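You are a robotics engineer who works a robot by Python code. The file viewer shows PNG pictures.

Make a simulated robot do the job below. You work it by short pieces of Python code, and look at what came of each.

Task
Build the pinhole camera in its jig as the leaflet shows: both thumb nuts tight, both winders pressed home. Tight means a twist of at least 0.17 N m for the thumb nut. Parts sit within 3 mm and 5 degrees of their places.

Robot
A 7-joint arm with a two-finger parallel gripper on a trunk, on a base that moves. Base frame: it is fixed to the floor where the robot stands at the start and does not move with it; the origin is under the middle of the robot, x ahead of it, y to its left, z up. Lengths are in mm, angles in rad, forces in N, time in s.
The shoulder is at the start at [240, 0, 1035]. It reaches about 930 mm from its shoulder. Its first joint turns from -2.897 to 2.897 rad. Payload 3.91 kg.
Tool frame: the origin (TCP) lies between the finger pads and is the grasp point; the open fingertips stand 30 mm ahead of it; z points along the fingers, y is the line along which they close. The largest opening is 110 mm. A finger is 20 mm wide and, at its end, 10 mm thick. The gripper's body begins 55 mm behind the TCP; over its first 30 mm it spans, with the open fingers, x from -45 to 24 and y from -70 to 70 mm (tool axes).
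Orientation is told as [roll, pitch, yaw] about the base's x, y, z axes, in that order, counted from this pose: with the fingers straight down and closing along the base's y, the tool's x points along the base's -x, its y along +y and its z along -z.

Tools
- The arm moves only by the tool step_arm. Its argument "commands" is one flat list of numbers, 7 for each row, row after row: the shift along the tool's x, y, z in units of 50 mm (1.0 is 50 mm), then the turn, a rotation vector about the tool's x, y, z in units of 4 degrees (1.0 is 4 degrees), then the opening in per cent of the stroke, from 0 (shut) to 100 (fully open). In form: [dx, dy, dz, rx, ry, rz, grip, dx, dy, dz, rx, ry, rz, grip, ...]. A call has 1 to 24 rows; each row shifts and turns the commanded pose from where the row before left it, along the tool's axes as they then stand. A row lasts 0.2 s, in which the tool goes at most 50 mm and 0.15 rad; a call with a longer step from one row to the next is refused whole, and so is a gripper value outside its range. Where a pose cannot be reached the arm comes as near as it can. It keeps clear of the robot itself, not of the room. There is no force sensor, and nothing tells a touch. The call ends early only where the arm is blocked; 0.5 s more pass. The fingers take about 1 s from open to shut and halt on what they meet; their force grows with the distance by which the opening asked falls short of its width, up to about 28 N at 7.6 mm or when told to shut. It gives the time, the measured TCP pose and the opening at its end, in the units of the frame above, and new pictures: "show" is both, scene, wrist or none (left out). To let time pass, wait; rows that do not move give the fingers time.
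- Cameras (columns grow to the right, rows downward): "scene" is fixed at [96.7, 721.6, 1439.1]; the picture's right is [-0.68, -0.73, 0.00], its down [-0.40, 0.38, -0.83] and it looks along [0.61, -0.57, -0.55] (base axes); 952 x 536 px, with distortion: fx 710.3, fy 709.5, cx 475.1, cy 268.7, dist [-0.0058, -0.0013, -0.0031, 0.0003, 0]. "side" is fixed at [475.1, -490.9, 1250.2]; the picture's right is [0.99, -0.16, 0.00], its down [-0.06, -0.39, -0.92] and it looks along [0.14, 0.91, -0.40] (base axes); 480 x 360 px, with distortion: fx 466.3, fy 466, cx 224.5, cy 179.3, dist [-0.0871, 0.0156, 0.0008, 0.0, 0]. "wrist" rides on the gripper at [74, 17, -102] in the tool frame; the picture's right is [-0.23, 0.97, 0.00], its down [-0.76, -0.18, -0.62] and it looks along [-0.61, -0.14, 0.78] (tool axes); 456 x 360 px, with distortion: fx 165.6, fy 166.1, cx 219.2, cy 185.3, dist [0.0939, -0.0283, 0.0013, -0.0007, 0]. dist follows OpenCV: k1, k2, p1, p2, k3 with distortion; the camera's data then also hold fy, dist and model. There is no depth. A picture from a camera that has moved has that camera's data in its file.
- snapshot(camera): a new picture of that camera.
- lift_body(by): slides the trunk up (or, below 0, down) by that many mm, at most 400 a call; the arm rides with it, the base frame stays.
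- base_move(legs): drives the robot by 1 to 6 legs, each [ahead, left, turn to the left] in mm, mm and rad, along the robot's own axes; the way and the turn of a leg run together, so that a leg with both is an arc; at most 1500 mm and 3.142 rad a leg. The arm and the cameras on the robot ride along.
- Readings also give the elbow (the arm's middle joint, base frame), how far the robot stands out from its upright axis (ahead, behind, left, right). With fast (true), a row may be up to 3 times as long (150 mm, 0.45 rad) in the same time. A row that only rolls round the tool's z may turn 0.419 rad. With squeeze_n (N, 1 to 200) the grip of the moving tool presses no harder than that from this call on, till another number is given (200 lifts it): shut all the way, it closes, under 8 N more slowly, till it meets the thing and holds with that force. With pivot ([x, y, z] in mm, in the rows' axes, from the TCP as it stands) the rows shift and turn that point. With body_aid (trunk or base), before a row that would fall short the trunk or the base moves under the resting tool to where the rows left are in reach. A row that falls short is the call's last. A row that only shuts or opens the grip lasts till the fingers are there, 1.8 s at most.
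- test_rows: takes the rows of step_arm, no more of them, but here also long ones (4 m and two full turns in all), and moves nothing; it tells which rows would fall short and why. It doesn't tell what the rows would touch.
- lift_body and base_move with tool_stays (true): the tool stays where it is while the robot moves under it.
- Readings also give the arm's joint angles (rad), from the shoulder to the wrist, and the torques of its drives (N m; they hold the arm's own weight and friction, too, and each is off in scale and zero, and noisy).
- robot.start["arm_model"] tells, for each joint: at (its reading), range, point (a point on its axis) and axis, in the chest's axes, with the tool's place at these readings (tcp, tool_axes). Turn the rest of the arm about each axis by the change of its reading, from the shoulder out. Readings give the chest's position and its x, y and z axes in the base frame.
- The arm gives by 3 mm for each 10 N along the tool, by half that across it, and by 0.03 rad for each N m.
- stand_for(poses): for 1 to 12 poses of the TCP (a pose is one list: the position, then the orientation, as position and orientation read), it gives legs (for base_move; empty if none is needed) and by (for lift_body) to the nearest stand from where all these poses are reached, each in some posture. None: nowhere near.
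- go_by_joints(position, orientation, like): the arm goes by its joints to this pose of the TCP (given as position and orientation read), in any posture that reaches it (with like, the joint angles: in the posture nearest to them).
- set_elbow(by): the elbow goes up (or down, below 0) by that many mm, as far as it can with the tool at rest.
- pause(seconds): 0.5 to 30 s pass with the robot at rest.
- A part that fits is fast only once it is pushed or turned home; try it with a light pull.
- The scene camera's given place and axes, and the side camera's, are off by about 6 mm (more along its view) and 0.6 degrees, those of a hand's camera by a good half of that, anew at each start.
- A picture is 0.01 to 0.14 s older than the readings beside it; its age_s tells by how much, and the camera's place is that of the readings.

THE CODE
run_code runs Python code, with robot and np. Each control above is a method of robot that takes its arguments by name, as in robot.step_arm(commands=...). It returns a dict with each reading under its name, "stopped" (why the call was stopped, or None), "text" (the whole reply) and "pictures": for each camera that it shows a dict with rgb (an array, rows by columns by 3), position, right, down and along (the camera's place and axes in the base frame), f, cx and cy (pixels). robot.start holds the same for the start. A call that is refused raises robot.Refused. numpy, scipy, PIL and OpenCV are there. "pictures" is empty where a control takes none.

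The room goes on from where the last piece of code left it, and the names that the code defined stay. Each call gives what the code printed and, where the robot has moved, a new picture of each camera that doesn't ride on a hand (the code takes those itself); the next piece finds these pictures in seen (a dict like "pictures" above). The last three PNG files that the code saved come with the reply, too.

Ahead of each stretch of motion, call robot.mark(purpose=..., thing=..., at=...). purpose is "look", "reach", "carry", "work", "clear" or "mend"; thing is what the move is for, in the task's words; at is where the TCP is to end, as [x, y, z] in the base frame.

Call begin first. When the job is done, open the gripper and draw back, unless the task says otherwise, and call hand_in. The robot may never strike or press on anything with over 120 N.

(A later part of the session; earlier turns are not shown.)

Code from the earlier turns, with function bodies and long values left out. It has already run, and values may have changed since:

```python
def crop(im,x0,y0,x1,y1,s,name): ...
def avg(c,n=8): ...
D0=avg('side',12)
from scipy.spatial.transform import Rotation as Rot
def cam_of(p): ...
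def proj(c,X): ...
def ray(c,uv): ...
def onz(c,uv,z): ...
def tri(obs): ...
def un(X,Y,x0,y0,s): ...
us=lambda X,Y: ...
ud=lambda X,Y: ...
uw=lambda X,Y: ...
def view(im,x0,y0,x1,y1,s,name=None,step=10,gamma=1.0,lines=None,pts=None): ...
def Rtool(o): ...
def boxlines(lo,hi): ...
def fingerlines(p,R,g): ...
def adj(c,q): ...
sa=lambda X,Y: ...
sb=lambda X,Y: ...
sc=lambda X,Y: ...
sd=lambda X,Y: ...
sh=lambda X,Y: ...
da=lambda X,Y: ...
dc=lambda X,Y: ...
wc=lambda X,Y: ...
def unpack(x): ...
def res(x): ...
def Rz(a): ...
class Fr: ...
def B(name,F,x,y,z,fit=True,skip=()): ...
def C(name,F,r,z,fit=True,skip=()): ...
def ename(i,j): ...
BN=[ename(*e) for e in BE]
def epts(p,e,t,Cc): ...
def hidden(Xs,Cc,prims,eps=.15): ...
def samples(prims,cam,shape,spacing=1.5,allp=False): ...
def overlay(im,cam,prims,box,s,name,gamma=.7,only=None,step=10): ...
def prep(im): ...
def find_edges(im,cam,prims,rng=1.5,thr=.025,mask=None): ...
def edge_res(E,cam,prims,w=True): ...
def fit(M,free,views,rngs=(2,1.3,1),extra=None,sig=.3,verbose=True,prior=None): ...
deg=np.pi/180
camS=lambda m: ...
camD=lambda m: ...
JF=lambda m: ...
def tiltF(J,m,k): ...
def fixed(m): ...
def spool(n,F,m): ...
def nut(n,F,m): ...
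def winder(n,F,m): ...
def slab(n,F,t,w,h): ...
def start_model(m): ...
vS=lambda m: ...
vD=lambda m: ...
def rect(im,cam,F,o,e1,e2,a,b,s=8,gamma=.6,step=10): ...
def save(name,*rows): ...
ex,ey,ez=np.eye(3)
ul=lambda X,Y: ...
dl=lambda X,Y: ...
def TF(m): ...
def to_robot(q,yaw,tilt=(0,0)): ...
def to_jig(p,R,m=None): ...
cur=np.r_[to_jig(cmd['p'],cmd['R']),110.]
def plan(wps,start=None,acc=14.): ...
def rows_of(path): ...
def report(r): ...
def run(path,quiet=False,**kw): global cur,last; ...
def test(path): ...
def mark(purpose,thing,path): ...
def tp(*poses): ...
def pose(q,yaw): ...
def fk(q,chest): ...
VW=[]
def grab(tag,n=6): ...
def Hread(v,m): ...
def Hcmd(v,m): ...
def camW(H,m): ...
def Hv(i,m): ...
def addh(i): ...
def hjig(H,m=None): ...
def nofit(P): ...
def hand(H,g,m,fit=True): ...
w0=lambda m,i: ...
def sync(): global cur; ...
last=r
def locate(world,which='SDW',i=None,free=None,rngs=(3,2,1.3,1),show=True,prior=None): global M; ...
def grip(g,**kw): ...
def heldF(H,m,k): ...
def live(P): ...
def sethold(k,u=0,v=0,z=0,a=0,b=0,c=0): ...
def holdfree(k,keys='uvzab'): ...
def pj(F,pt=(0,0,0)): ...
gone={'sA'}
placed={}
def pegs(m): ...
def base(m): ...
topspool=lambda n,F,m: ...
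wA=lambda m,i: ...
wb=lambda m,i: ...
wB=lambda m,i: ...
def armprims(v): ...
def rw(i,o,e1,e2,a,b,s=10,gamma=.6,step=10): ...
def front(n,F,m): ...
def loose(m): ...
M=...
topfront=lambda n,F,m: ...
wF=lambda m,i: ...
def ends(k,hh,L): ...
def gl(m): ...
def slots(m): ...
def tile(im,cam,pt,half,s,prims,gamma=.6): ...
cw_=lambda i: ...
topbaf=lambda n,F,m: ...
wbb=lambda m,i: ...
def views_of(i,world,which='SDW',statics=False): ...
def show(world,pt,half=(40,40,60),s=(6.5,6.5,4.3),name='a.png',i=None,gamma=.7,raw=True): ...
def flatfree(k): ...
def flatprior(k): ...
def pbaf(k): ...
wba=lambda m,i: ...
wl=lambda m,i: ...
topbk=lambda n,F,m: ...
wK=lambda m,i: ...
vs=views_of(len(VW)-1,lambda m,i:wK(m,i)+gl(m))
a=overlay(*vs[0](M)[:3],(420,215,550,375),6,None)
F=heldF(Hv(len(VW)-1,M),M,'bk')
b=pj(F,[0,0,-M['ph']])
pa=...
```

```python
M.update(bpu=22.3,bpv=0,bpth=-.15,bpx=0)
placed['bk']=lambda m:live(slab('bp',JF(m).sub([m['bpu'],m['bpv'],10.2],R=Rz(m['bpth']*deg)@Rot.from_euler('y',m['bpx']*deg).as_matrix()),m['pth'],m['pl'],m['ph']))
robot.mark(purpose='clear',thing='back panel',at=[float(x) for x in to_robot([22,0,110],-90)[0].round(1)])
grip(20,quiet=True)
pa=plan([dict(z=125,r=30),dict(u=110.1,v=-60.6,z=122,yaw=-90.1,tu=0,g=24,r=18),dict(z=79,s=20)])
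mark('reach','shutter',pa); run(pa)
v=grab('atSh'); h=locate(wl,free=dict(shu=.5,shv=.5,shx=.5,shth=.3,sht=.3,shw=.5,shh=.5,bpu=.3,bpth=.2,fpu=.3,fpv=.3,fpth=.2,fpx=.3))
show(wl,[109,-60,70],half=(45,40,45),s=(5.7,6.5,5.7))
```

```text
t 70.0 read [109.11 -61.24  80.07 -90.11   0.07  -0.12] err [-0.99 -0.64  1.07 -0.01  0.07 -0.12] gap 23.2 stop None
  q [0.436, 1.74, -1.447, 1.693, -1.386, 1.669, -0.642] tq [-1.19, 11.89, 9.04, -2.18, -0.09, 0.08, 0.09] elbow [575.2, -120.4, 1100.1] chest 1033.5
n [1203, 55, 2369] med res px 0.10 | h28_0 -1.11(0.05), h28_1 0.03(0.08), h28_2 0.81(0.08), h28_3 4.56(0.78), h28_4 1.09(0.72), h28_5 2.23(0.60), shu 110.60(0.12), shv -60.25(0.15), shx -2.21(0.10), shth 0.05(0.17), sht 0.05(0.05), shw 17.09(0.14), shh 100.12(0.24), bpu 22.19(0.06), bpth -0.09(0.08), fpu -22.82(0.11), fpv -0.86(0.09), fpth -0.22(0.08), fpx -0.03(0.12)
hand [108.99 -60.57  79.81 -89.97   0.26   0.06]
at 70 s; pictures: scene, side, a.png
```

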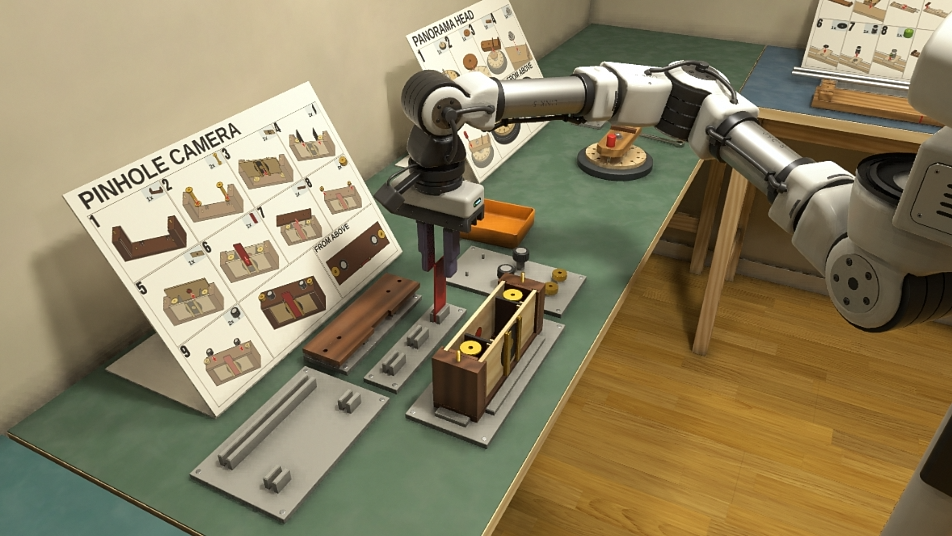

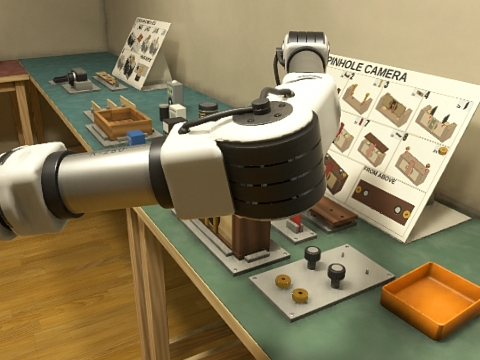

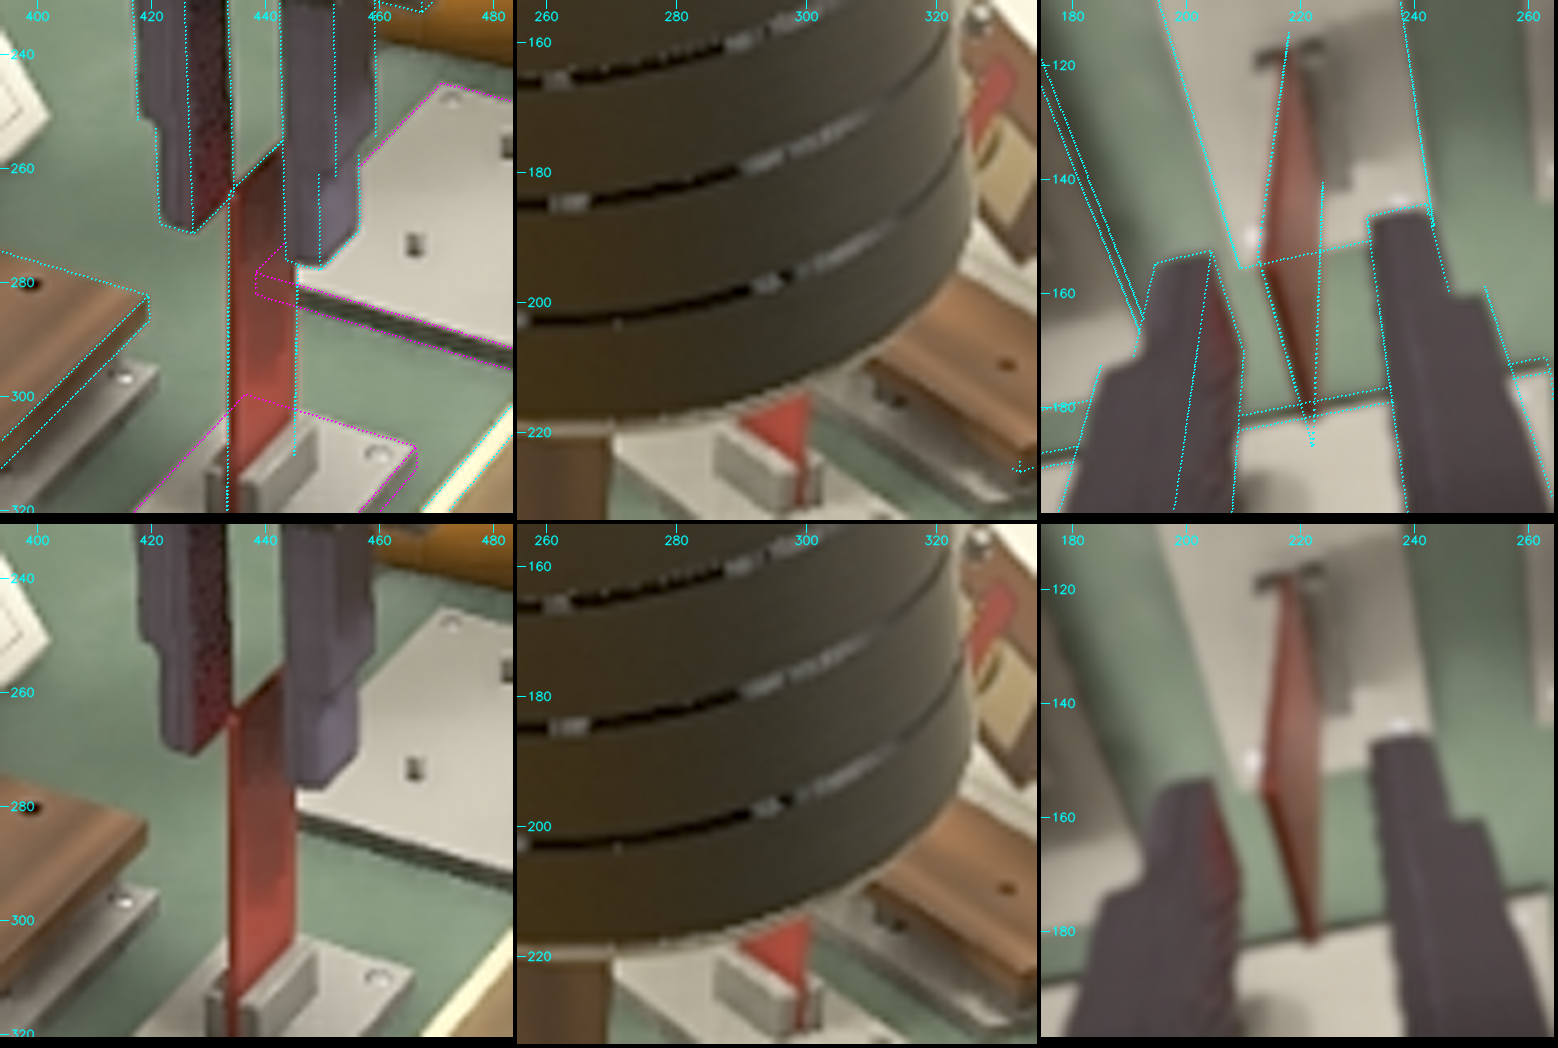

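```python
grip(0,quiet=True); print(last['finger_gap'])
_samples=samples
def samples(prims,cam,shape,spacing=1.5,allp=False):
    out=[]
    for pi,e,t in _samples(prims,cam,shape,spacing,allp):
        p=prims[pi]
        if p.get('sil') and not allp:
            c=p['F'].inv(cam['C']); n=0
            for ax,ch in enumerate(BN[e]):
                if ch=='+': n+=c[ax]>p['hi'][ax]
                if ch=='-': n+=c[ax]<p['lo'][ax]
            if n!=1: continue
        out.append((pi,e,t))
    return out
_loose2=loose
def loose(m):
    D=_loose2(m); D['sh'][0]['sil']=True; return D
M.update(sht=(last['finger_gap']+.85)/2,shw=15,shh=98.2,shu=110,shv=-60,shx=-1.7,shth=0)
i28=len(VW)-1
gone_=set(gone)
vv=[vS,vD]+views_of(i28,wl,'SW')
M=fit(M,dict(shu=.3,shv=.5,shx=.5,shth=.3,shw=.5,shh=.5),vv,rngs=(1.5,1,1))
gone.add('sh'); sethold('sh',.08,.5,18.5)
topsh=lambda n,F,m:[{**B(n,F,(-m['sht'],m['sht']),(-m['shw'],m['shw']),(-m['shh'],0)),'sil':True}]
wS=lambda m,i:base(m)+live(topsh('sh',heldF(Hv(i,m),m,'sh'),m))
v=grab('gripSh'); h=locate(wS,free=flatfree('sh'),prior=flatprior('sh')); ends('sh',M['shh'],M['shw'])
show(wS,[109,-60,70],half=(45,40,45),s=(5.7,6.5,5.7),raw=False)
# the rails' mouth, from the wrist pictures at hand
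save('b.png',[rw(i,[0,0,77],-ey,ex,(-30,30),(-37,-15),13,.7,5) for i in (17,22)],[rw(i,[0,0,77],-ey,ex,(-30,30),(-37,-15),13,.7,5) for i in (20,15)],[rw(i,[0,0,77],-ey,ex,(-30,30),(-37,-15),13,.7,5) for i in (27,26)],[rect(VW[24]['S'],camS(M),JF(M),[0,0,77],-ey,ex,(-30,30),(-37,-15),13,.7,5),rect(VW[24]['D'],camD(M),JF(M),[0,0,77],-ey,ex,(-30,30),(-37,-15),13,.7,5)])
```

```text
1.9
n [3203, 1901, 1134, 2293] med res px 0.08 | shu 110.01(0.12), shv -60.08(0.12), shx -1.49(0.10), shth -0.19(0.19), shw 14.39(0.12), shh 97.98(0.22)
n [834, 19, 2345] med res px 0.10 | h29_0 -0.75(0.05), h29_1 0.32(0.07), h29_2 0.71(0.07), h29_3 3.42(0.73), h29_4 -0.39(0.66), h29_5 3.49(0.54), sh_u 0.15(0.12), sh_v 0.02(0.47), sh_z 19.47(0.66), sh_a 0.19(0.50), sh_b -0.07(0.12), sh_c -0.13(0.22)
hand [109.35 -60.28  79.71 -89.9    0.2   -0.02]
top [109.5  -60.33  99.19   0.39  -0.09  -0.03] 
bottom L [109.67 -45.27   1.31] R [109.65 -74.05   1.11] mid [109.66 -59.66   1.21]
at 71 s; pictures: scene, side, a.png, b.png
```

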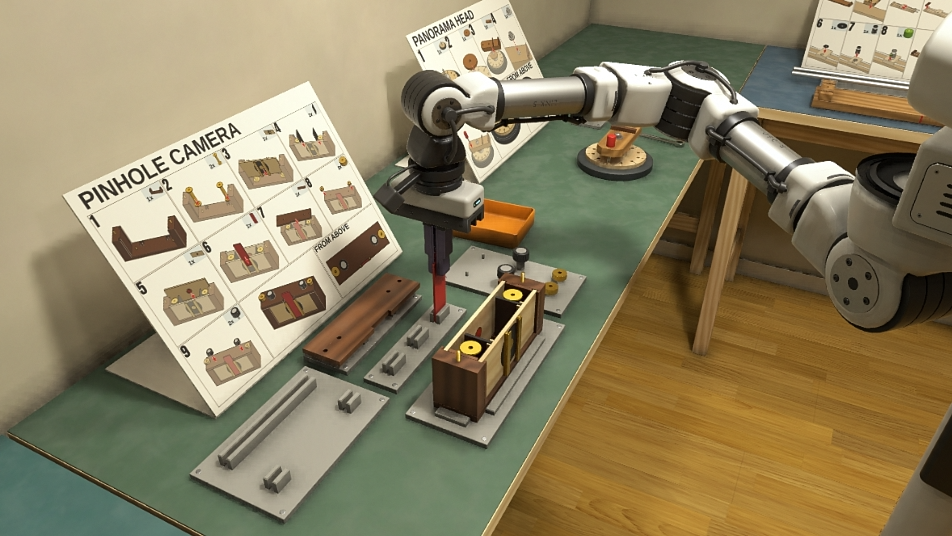

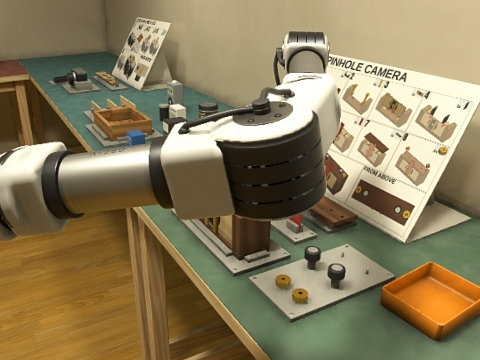

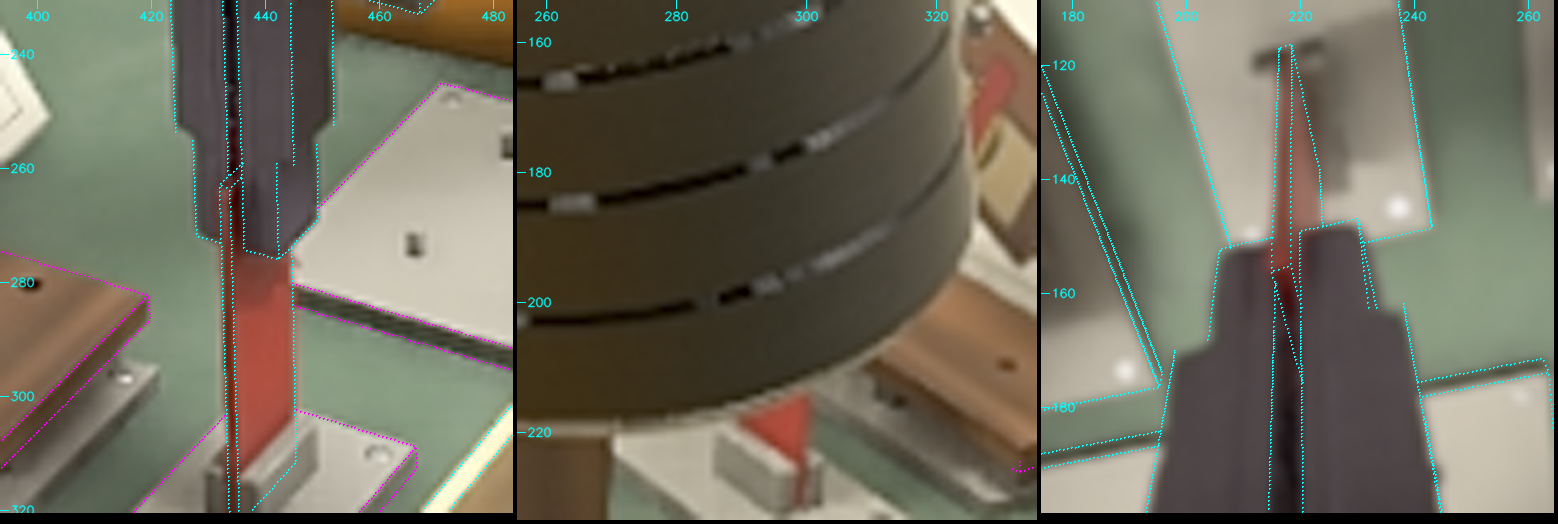

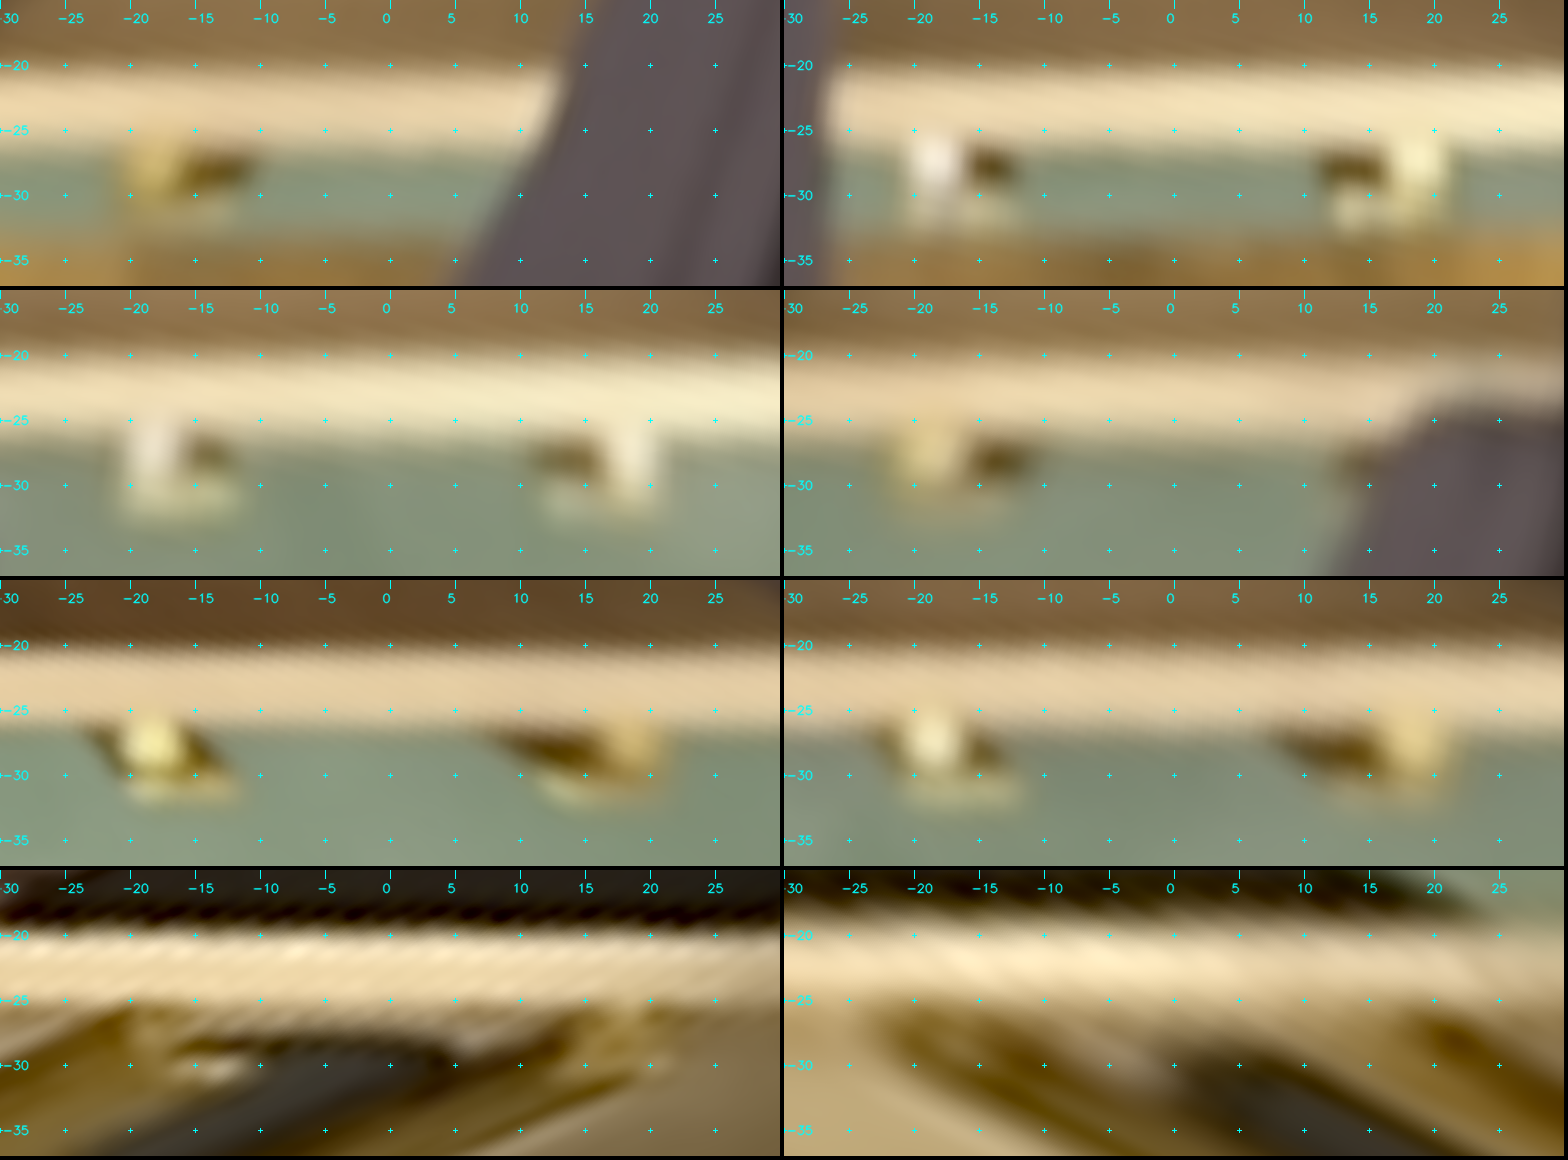

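```python
M.update(fpu=-23.05,fpv=-.2,fpth=-.22,fpx=.14,sht=1.42)
pa=plan([dict(z=100,s=16,r=4),dict(z=178,r=35),dict(u=-27.1,v=-1.0,yaw=-90.3,r=12),dict(z=162,s=12)])
print(len(pa)); mark('carry','shutter',pa); run(pa)
v=grab('hovRail'); h=locate(wS,free={**flatfree('sh'),'fpu':.3,'fpv':.3,'fpth':.2,'fpx':.2},prior=flatprior('sh')); ends('sh',M['shh'],M['shw'])
show(wS,[-27,0,100],half=(35,30,35),s=(7.4,8.5,7.4),gamma=.6)
```

```text
11
t 73.3 read [-26.22  -1.85 163.45 -90.11   0.18   0.06] err [ 0.88 -0.85  1.45  0.19  0.18  0.06] gap 1.9 stop None
  q [0.492, 1.871, -1.223, 2.044, -1.141, 1.723, -0.279] tq [0.51, 9.09, 9.12, -4.0, -0.09, 0.09, 0.02] elbow [556.5, -134.9, 1156.1] chest 1035.5
n [829, 239, 2140] med res px 0.11 | h30_0 -0.94(0.05), h30_1 0.00(0.08), h30_2 0.40(0.09), h30_3 2.48(0.54), h30_4 -0.27(0.32), h30_5 5.00(0.52), sh_u 0.21(0.12), sh_v 0.02(0.49), sh_z 17.75(0.50), sh_a 0.03(0.45), sh_b 0.05(0.11), sh_c -0.22(0.21), fpu -23.02(0.10), fpv -0.14(0.13), fpth -0.21(0.07), fpx 0.14(0.10)
hand [-28.04  -1.   162.4  -90.01   0.14  -0.02]
top [-27.84  -1.02 180.15   0.17   0.04  -0.23] 
bottom L [-27.84  13.66  82.21] R [-27.96 -15.12  82.13] mid [-27.9   -0.73  82.17]
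at 73 s; pictures: scene, side, a.png
```

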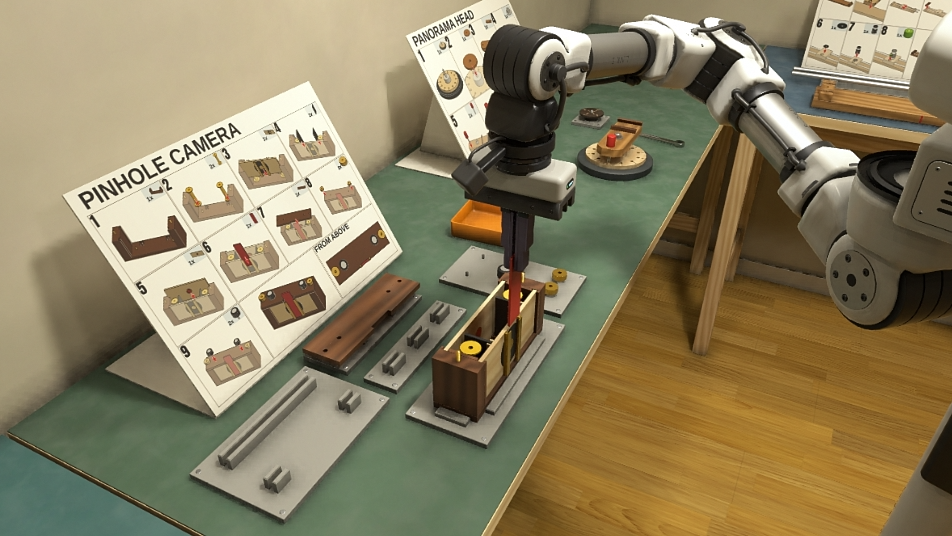

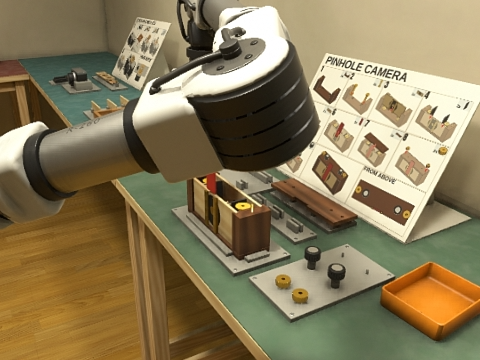

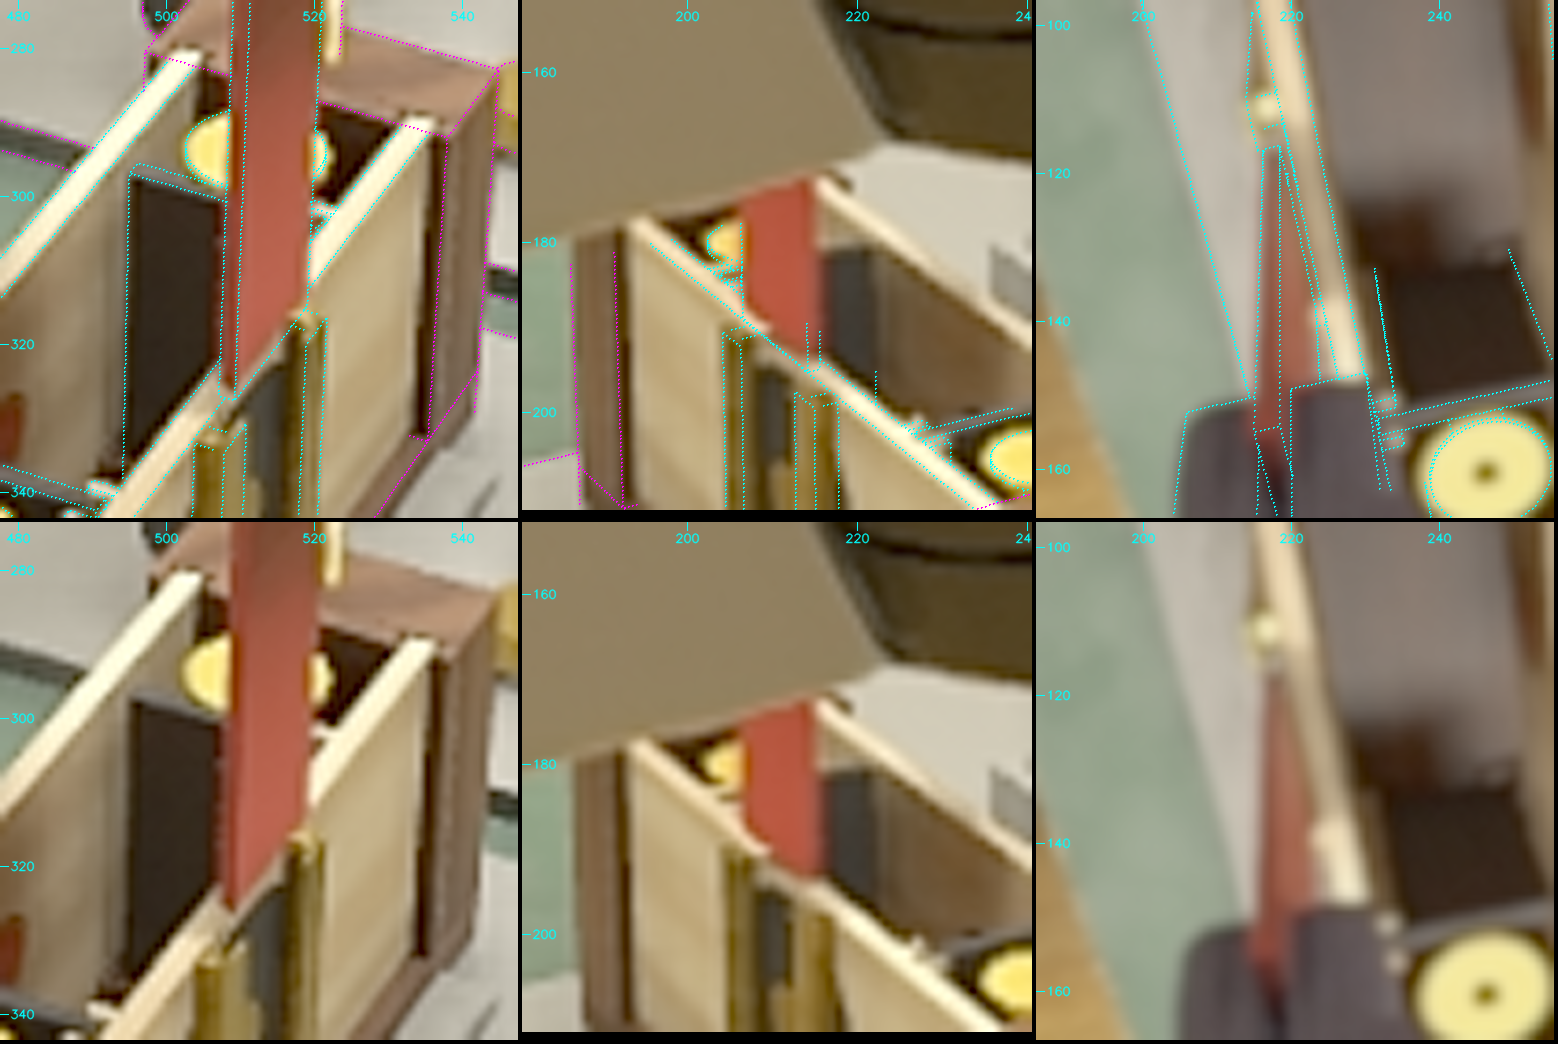

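```python
pa=plan([dict(u=-26.75,v=-.5,yaw=-90.35,z=159.5,s=3,r=1),dict(z=150,s=3)])
mark('carry','shutter',pa); run(pa)
v=grab('inRail'); h=locate(wS,free=flatfree('sh'),prior=flatprior('sh'),rngs=(2,1.3,1)); ends('sh',M['shh'],M['shw'])
show(wS,[-27,0,85],half=(30,25,35),s=(8.6,10,7.4),gamma=.6)
```

```text
t 74.7 read [-27.75  -0.12 150.24 -90.11   0.13  -0.06] err [-1.    0.38  0.24  0.24  0.13 -0.06] gap 1.9 stop None
  q [0.49, 1.857, -1.248, 2.063, -1.164, 1.703, -0.272] tq [-1.19, 9.91, 7.74, -3.55, 0.06, 0.21, 0.05] elbow [554.6, -131.1, 1147.4] chest 1035.5
n [822, 168, 2131] med res px 0.11 | h31_0 -1.11(0.04), h31_1 0.57(0.07), h31_2 -0.32(0.09), h31_3 1.36(0.54), h31_4 -2.53(0.33), h31_5 6.07(0.51), sh_u 0.19(0.11), sh_v 0.21(0.47), sh_z 19.04(0.39), sh_a -0.16(0.45), sh_b -0.09(0.10), sh_c -0.12(0.20)
hand [-27.86   0.07 149.68 -90.     0.08  -0.14]
top [-27.71   0.25 168.73  -0.09  -0.23  -0.12] 
bottom L [-27.29  14.5   70.73] R [-27.35 -14.28  70.77] mid [-27.32   0.11  70.75]
at 75 s; pictures: scene, side, a.png
```

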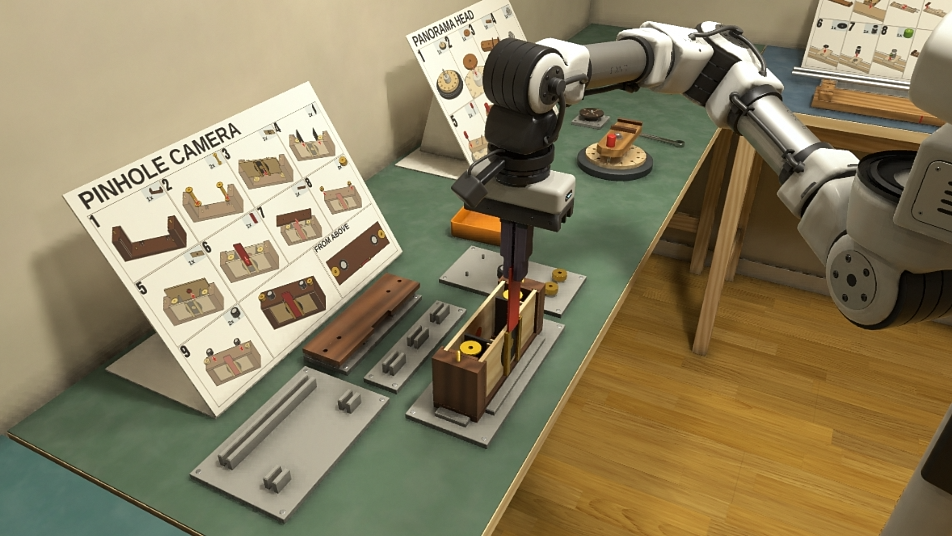

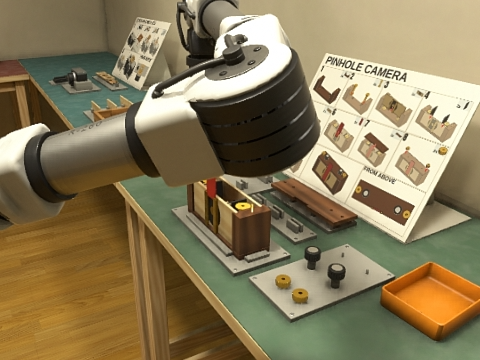

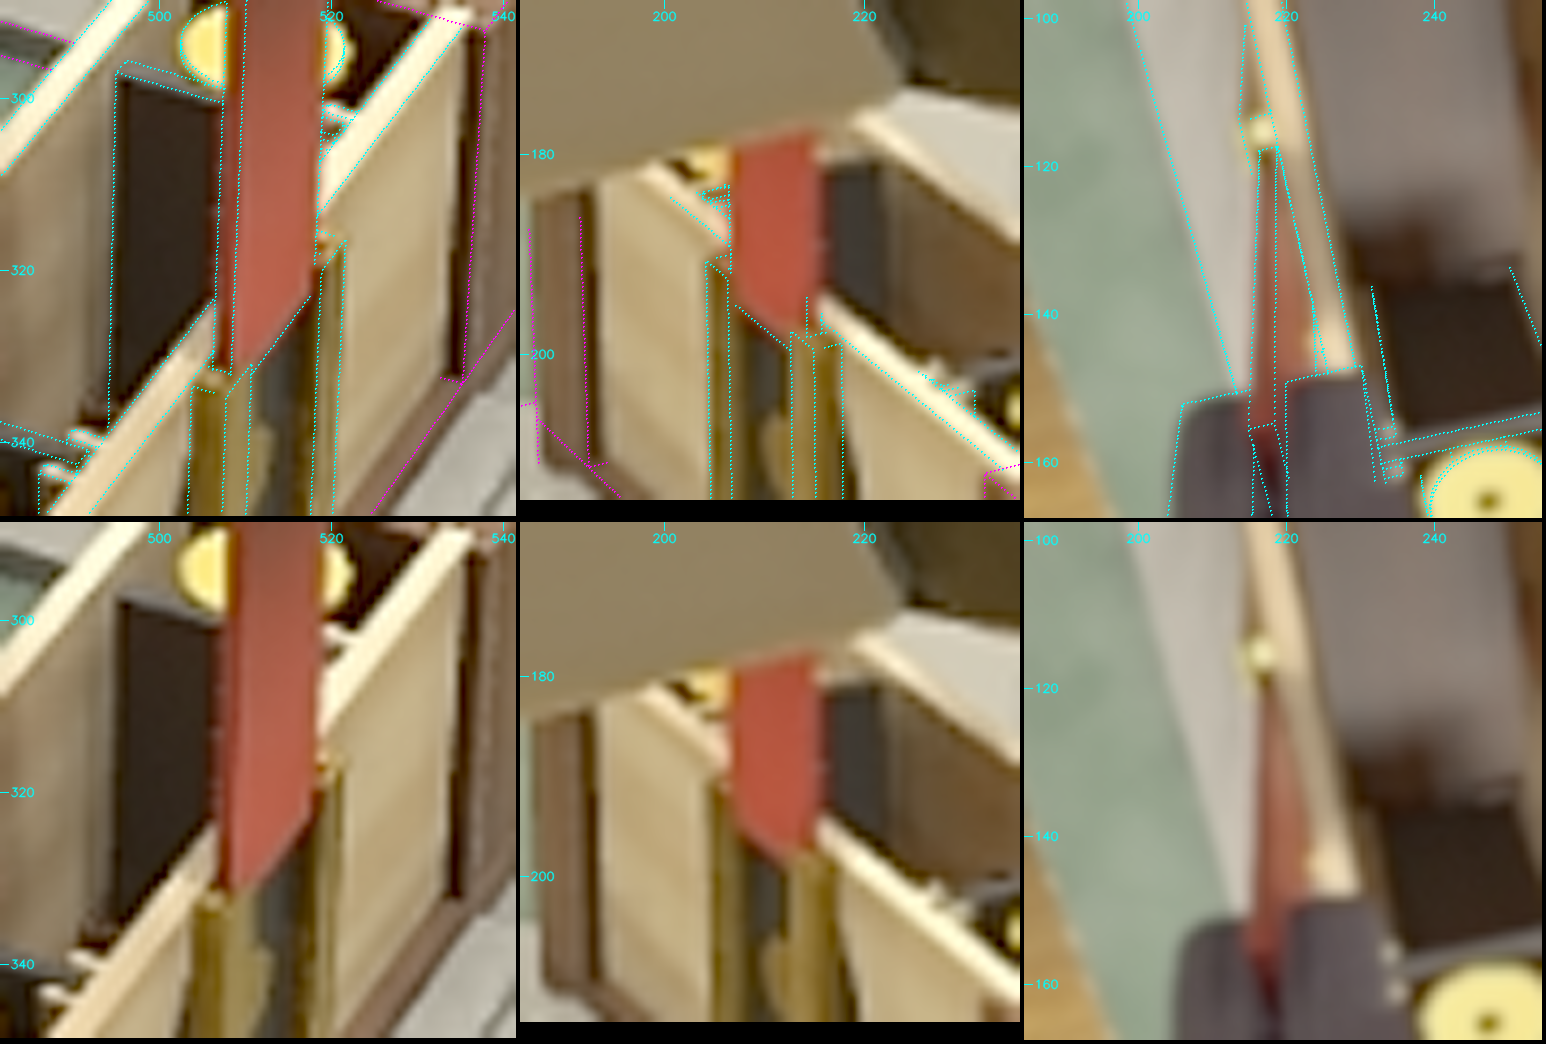

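```python
pa=plan([dict(u=-26.5,v=-.7,z=95,s=13,r=1),dict(z=88.7,s=4)])
mark('carry','shutter',pa); run(pa)
v=grab('setSh'); h=locate(wS,free=flatfree('sh'),prior=flatprior('sh'),rngs=(2,1.3,1)); ends('sh',M['shh'],M['shw'])
show(wS,[-27,0,55],half=(42,30,35),s=(6.1,8.5,7.4),gamma=.6)
save('b.png',[rect(v['S'],camS(M),JF(M),[165.5,0,0],-ey,ez,(-115,115),(-12,32),6.5,.6)],[rect(v['S'],camS(M),JF(M),[0,0,0],-ey,ex,(-115,115),(140,240),6.5,.6)],[rect(D0['f32'],camD(M),JF(M),[165.5,0,0],-ey,ez,(-115,115),(-12,32),6.5,.6)],[rect(VW[19]['W'],cw_(19),JF(M),[165.5,0,0],-ey,ez,(-115,115),(-12,32),6.5,.6)])
```

```text
t 76.4 read [-25.    -1.29  91.05 -89.99   0.18   0.06] err [ 1.5  -0.59  2.35  0.36  0.18  0.06] gap 1.9 stop None
  q [0.496, 1.789, -1.365, 2.128, -1.276, 1.621, -0.257] tq [0.22, 9.19, 7.09, -2.55, -0.27, 0.15, -0.01] elbow [566.4, -134.4, 1117.6] chest 1035.6
n [683, 41, 2118] med res px 0.10 | h32_0 -0.19(0.03), h32_1 0.31(0.05), h32_2 0.68(0.09), h32_3 3.94(0.57), h32_4 -0.20(0.38), h32_5 8.09(0.49), sh_u 0.23(0.12), sh_v 0.11(0.53), sh_z 18.52(0.91), sh_a 0.29(0.65), sh_b -0.17(0.18), sh_c -0.03(0.24)
hand [-26.69  -0.39  89.38 -89.89   0.23  -0.01]
top [-26.47  -0.36 107.9    0.51  -0.18   0.09] 
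bottom L [-26.18  14.9   10.05] R [-26.14 -13.87   9.79] mid [-26.16   0.52   9.92]
at 76 s; pictures: scene, side, a.png, b.png
```

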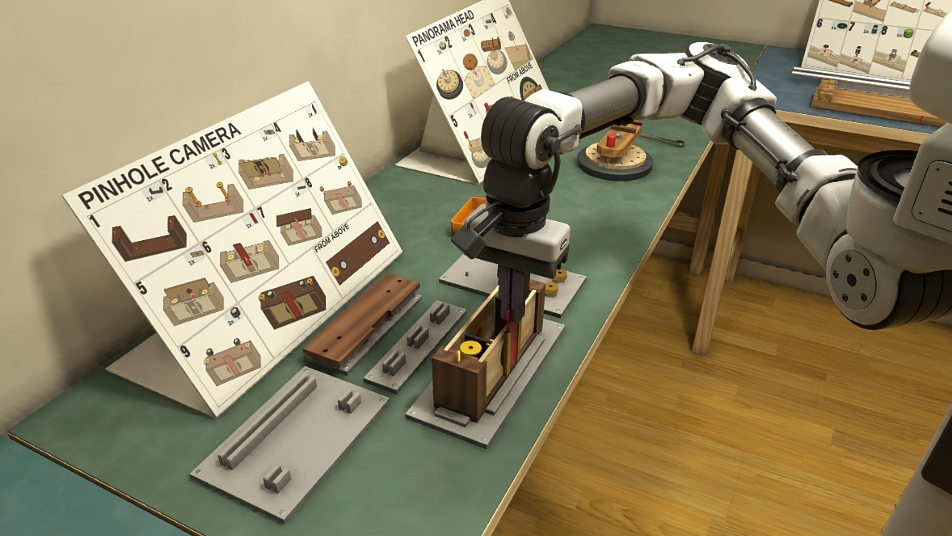

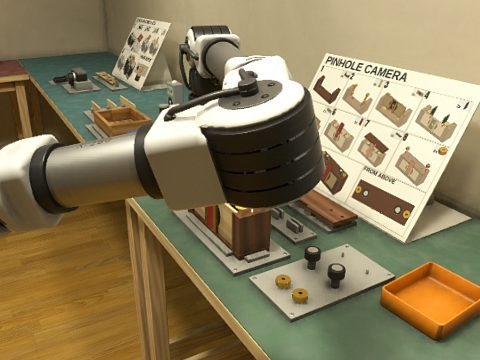

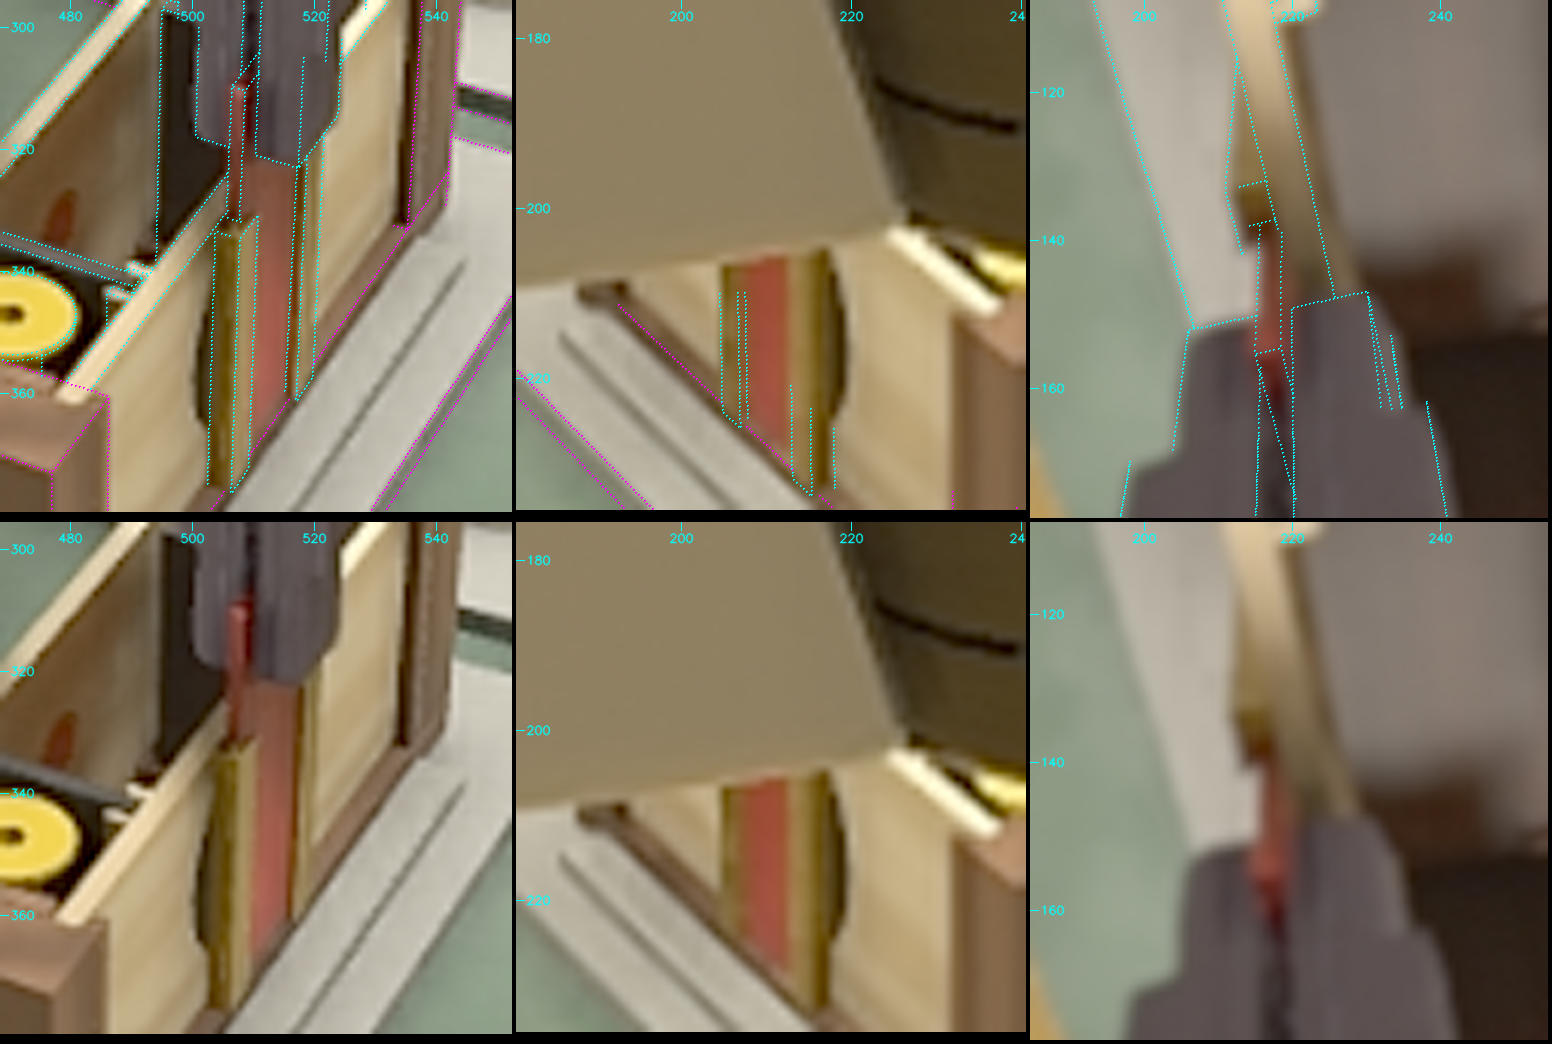

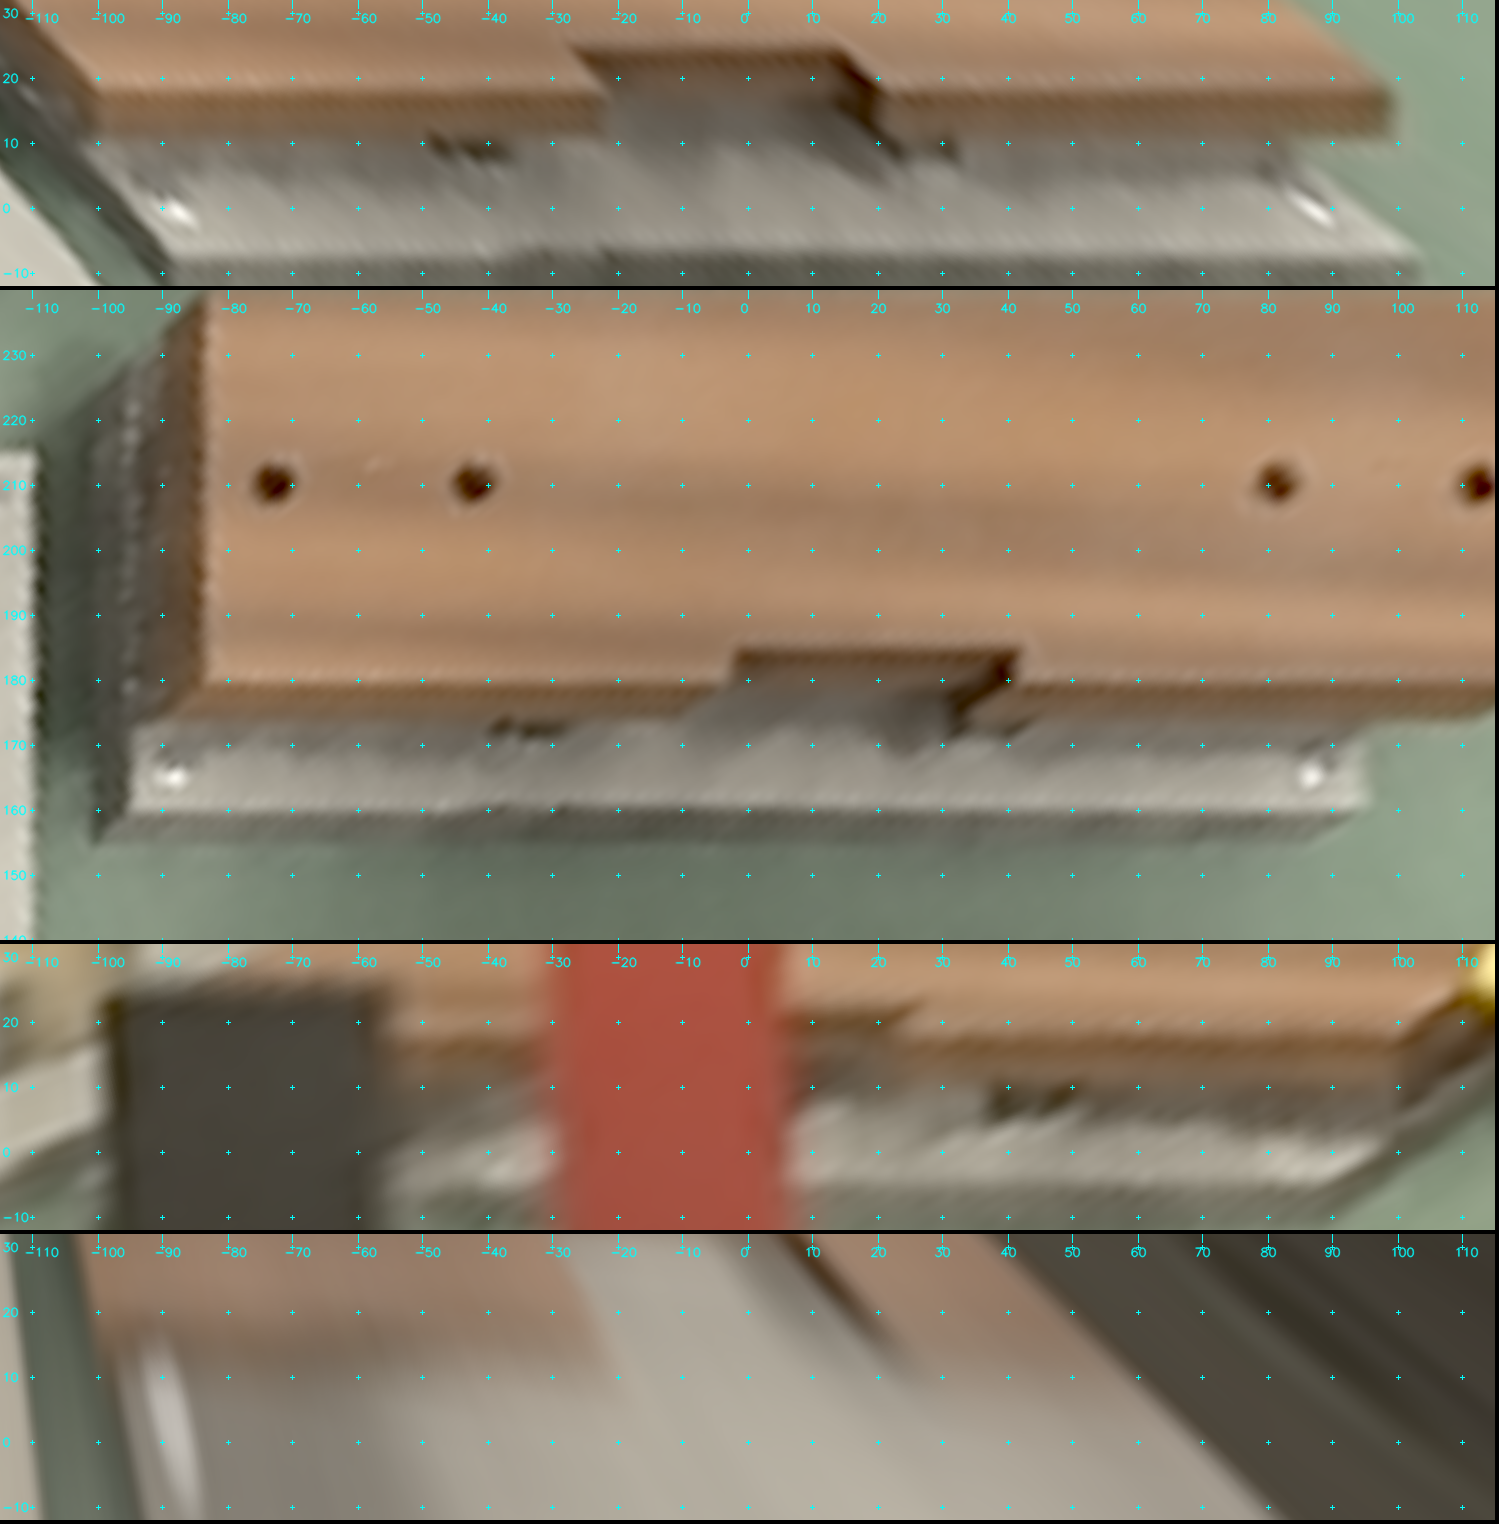

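```python
M.update(spu=-27.2,spv=0,spx=0,spz=10.2)
placed['sh']=lambda m:live([{**B('shp',JF(m).sub([m['spu'],m['spv'],m['spz']],R=Rot.from_euler('y',m['spx']*deg).as_matrix()),(-m['sht'],m['sht']),(-m['shw'],m['shw']),(0,m['shh']),skip=('+.-','-.-')),'sil':True}])
robot.mark(purpose='clear',thing='shutter',at=[float(x) for x in to_robot([-27,0,130],-90)[0].round(1)])
grip(18,quiet=True)
pa=plan([dict(z=132,g=30,r=18),dict(u=195.6,v=33.4,z=85,yaw=-90.15,g=77,r=40),dict(z=7.8,s=22)])
print(pa.round(0)[:8]); mark('reach','lid',pa); run(pa)
v=grab('atLid'); h=locate(wl,free=dict(lu=.3,lv=.3,lth=.2,lz=.3,lt=.5,lw=.2,ll=.3,spu=.5,spv=.3,spx=.5,spz=1,fpu=.3,fpv=.3,fpth=.2,fpx=.3,pRu=.5,pRv=.5,pLu=.5,pLv=.5))
show(wl,[195,34,15],half=(60,45,80),s=(4.3,5.7,3.2))
```

```text
[[-26.  -1.  97. -90.   0.   0.  20.]
 [-26.  -1. 116. -90.   0.   0.  26.]
 [-17.   1. 129. -90.   0.   0.  32.]
 [  1.   4. 126. -90.   0.   0.  36.]
 [ 31.   8. 120. -90.   0.   0.  42.]
 [ 72.  14. 111. -90.   0.   0.  51.]
 [116.  21. 102. -90.   0.   0.  60.]
 [154.  27.  94. -90.   0.   0.  68.]]
t 80.3 read [194.87  34.59   9.88 -90.28   0.01   0.11] err [-0.73  1.19  2.08 -0.13  0.01  0.11] gap 76.8 stop None
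  q [0.068, 1.663, -1.607, 1.278, -1.47, 1.564, -0.709] tq [-0.97, 14.14, 9.09, -0.98, -0.1, 0.09, 0.0] elbow [597.0, 9.8, 1071.6] chest 1035.5
n [1017, 309, 1510] med res px 0.09 | h33_0 -1.11(0.06), h33_1 2.48(0.05), h33_2 -0.48(0.17), h33_3 3.22(0.90), h33_4 5.29(1.11), h33_5 -0.38(0.59), lu 195.18(0.10), lv 1.49(0.12), lth 0.03(0.07), lz 18.15(0.11), lt 7.80(0.21), lw 29.47(0.07), ll 101.44(0.13), spu -26.46(0.28), spv 0.14(0.27), spx 0.11(0.23), spz 9.89(0.53), fpu -22.82(0.11), fpv 0.04(0.13), fpth -0.11(0.08), fpx 0.21(0.12), pRu -0.32(0.16), pRv -60.12(0.20), pLu -0.71(0.17), pLv 60.22(0.21)
hand [194.49  35.88   7.32 -90.17   0.18   0.3 ]
at 80 s; pictures: scene, side, a.png
```

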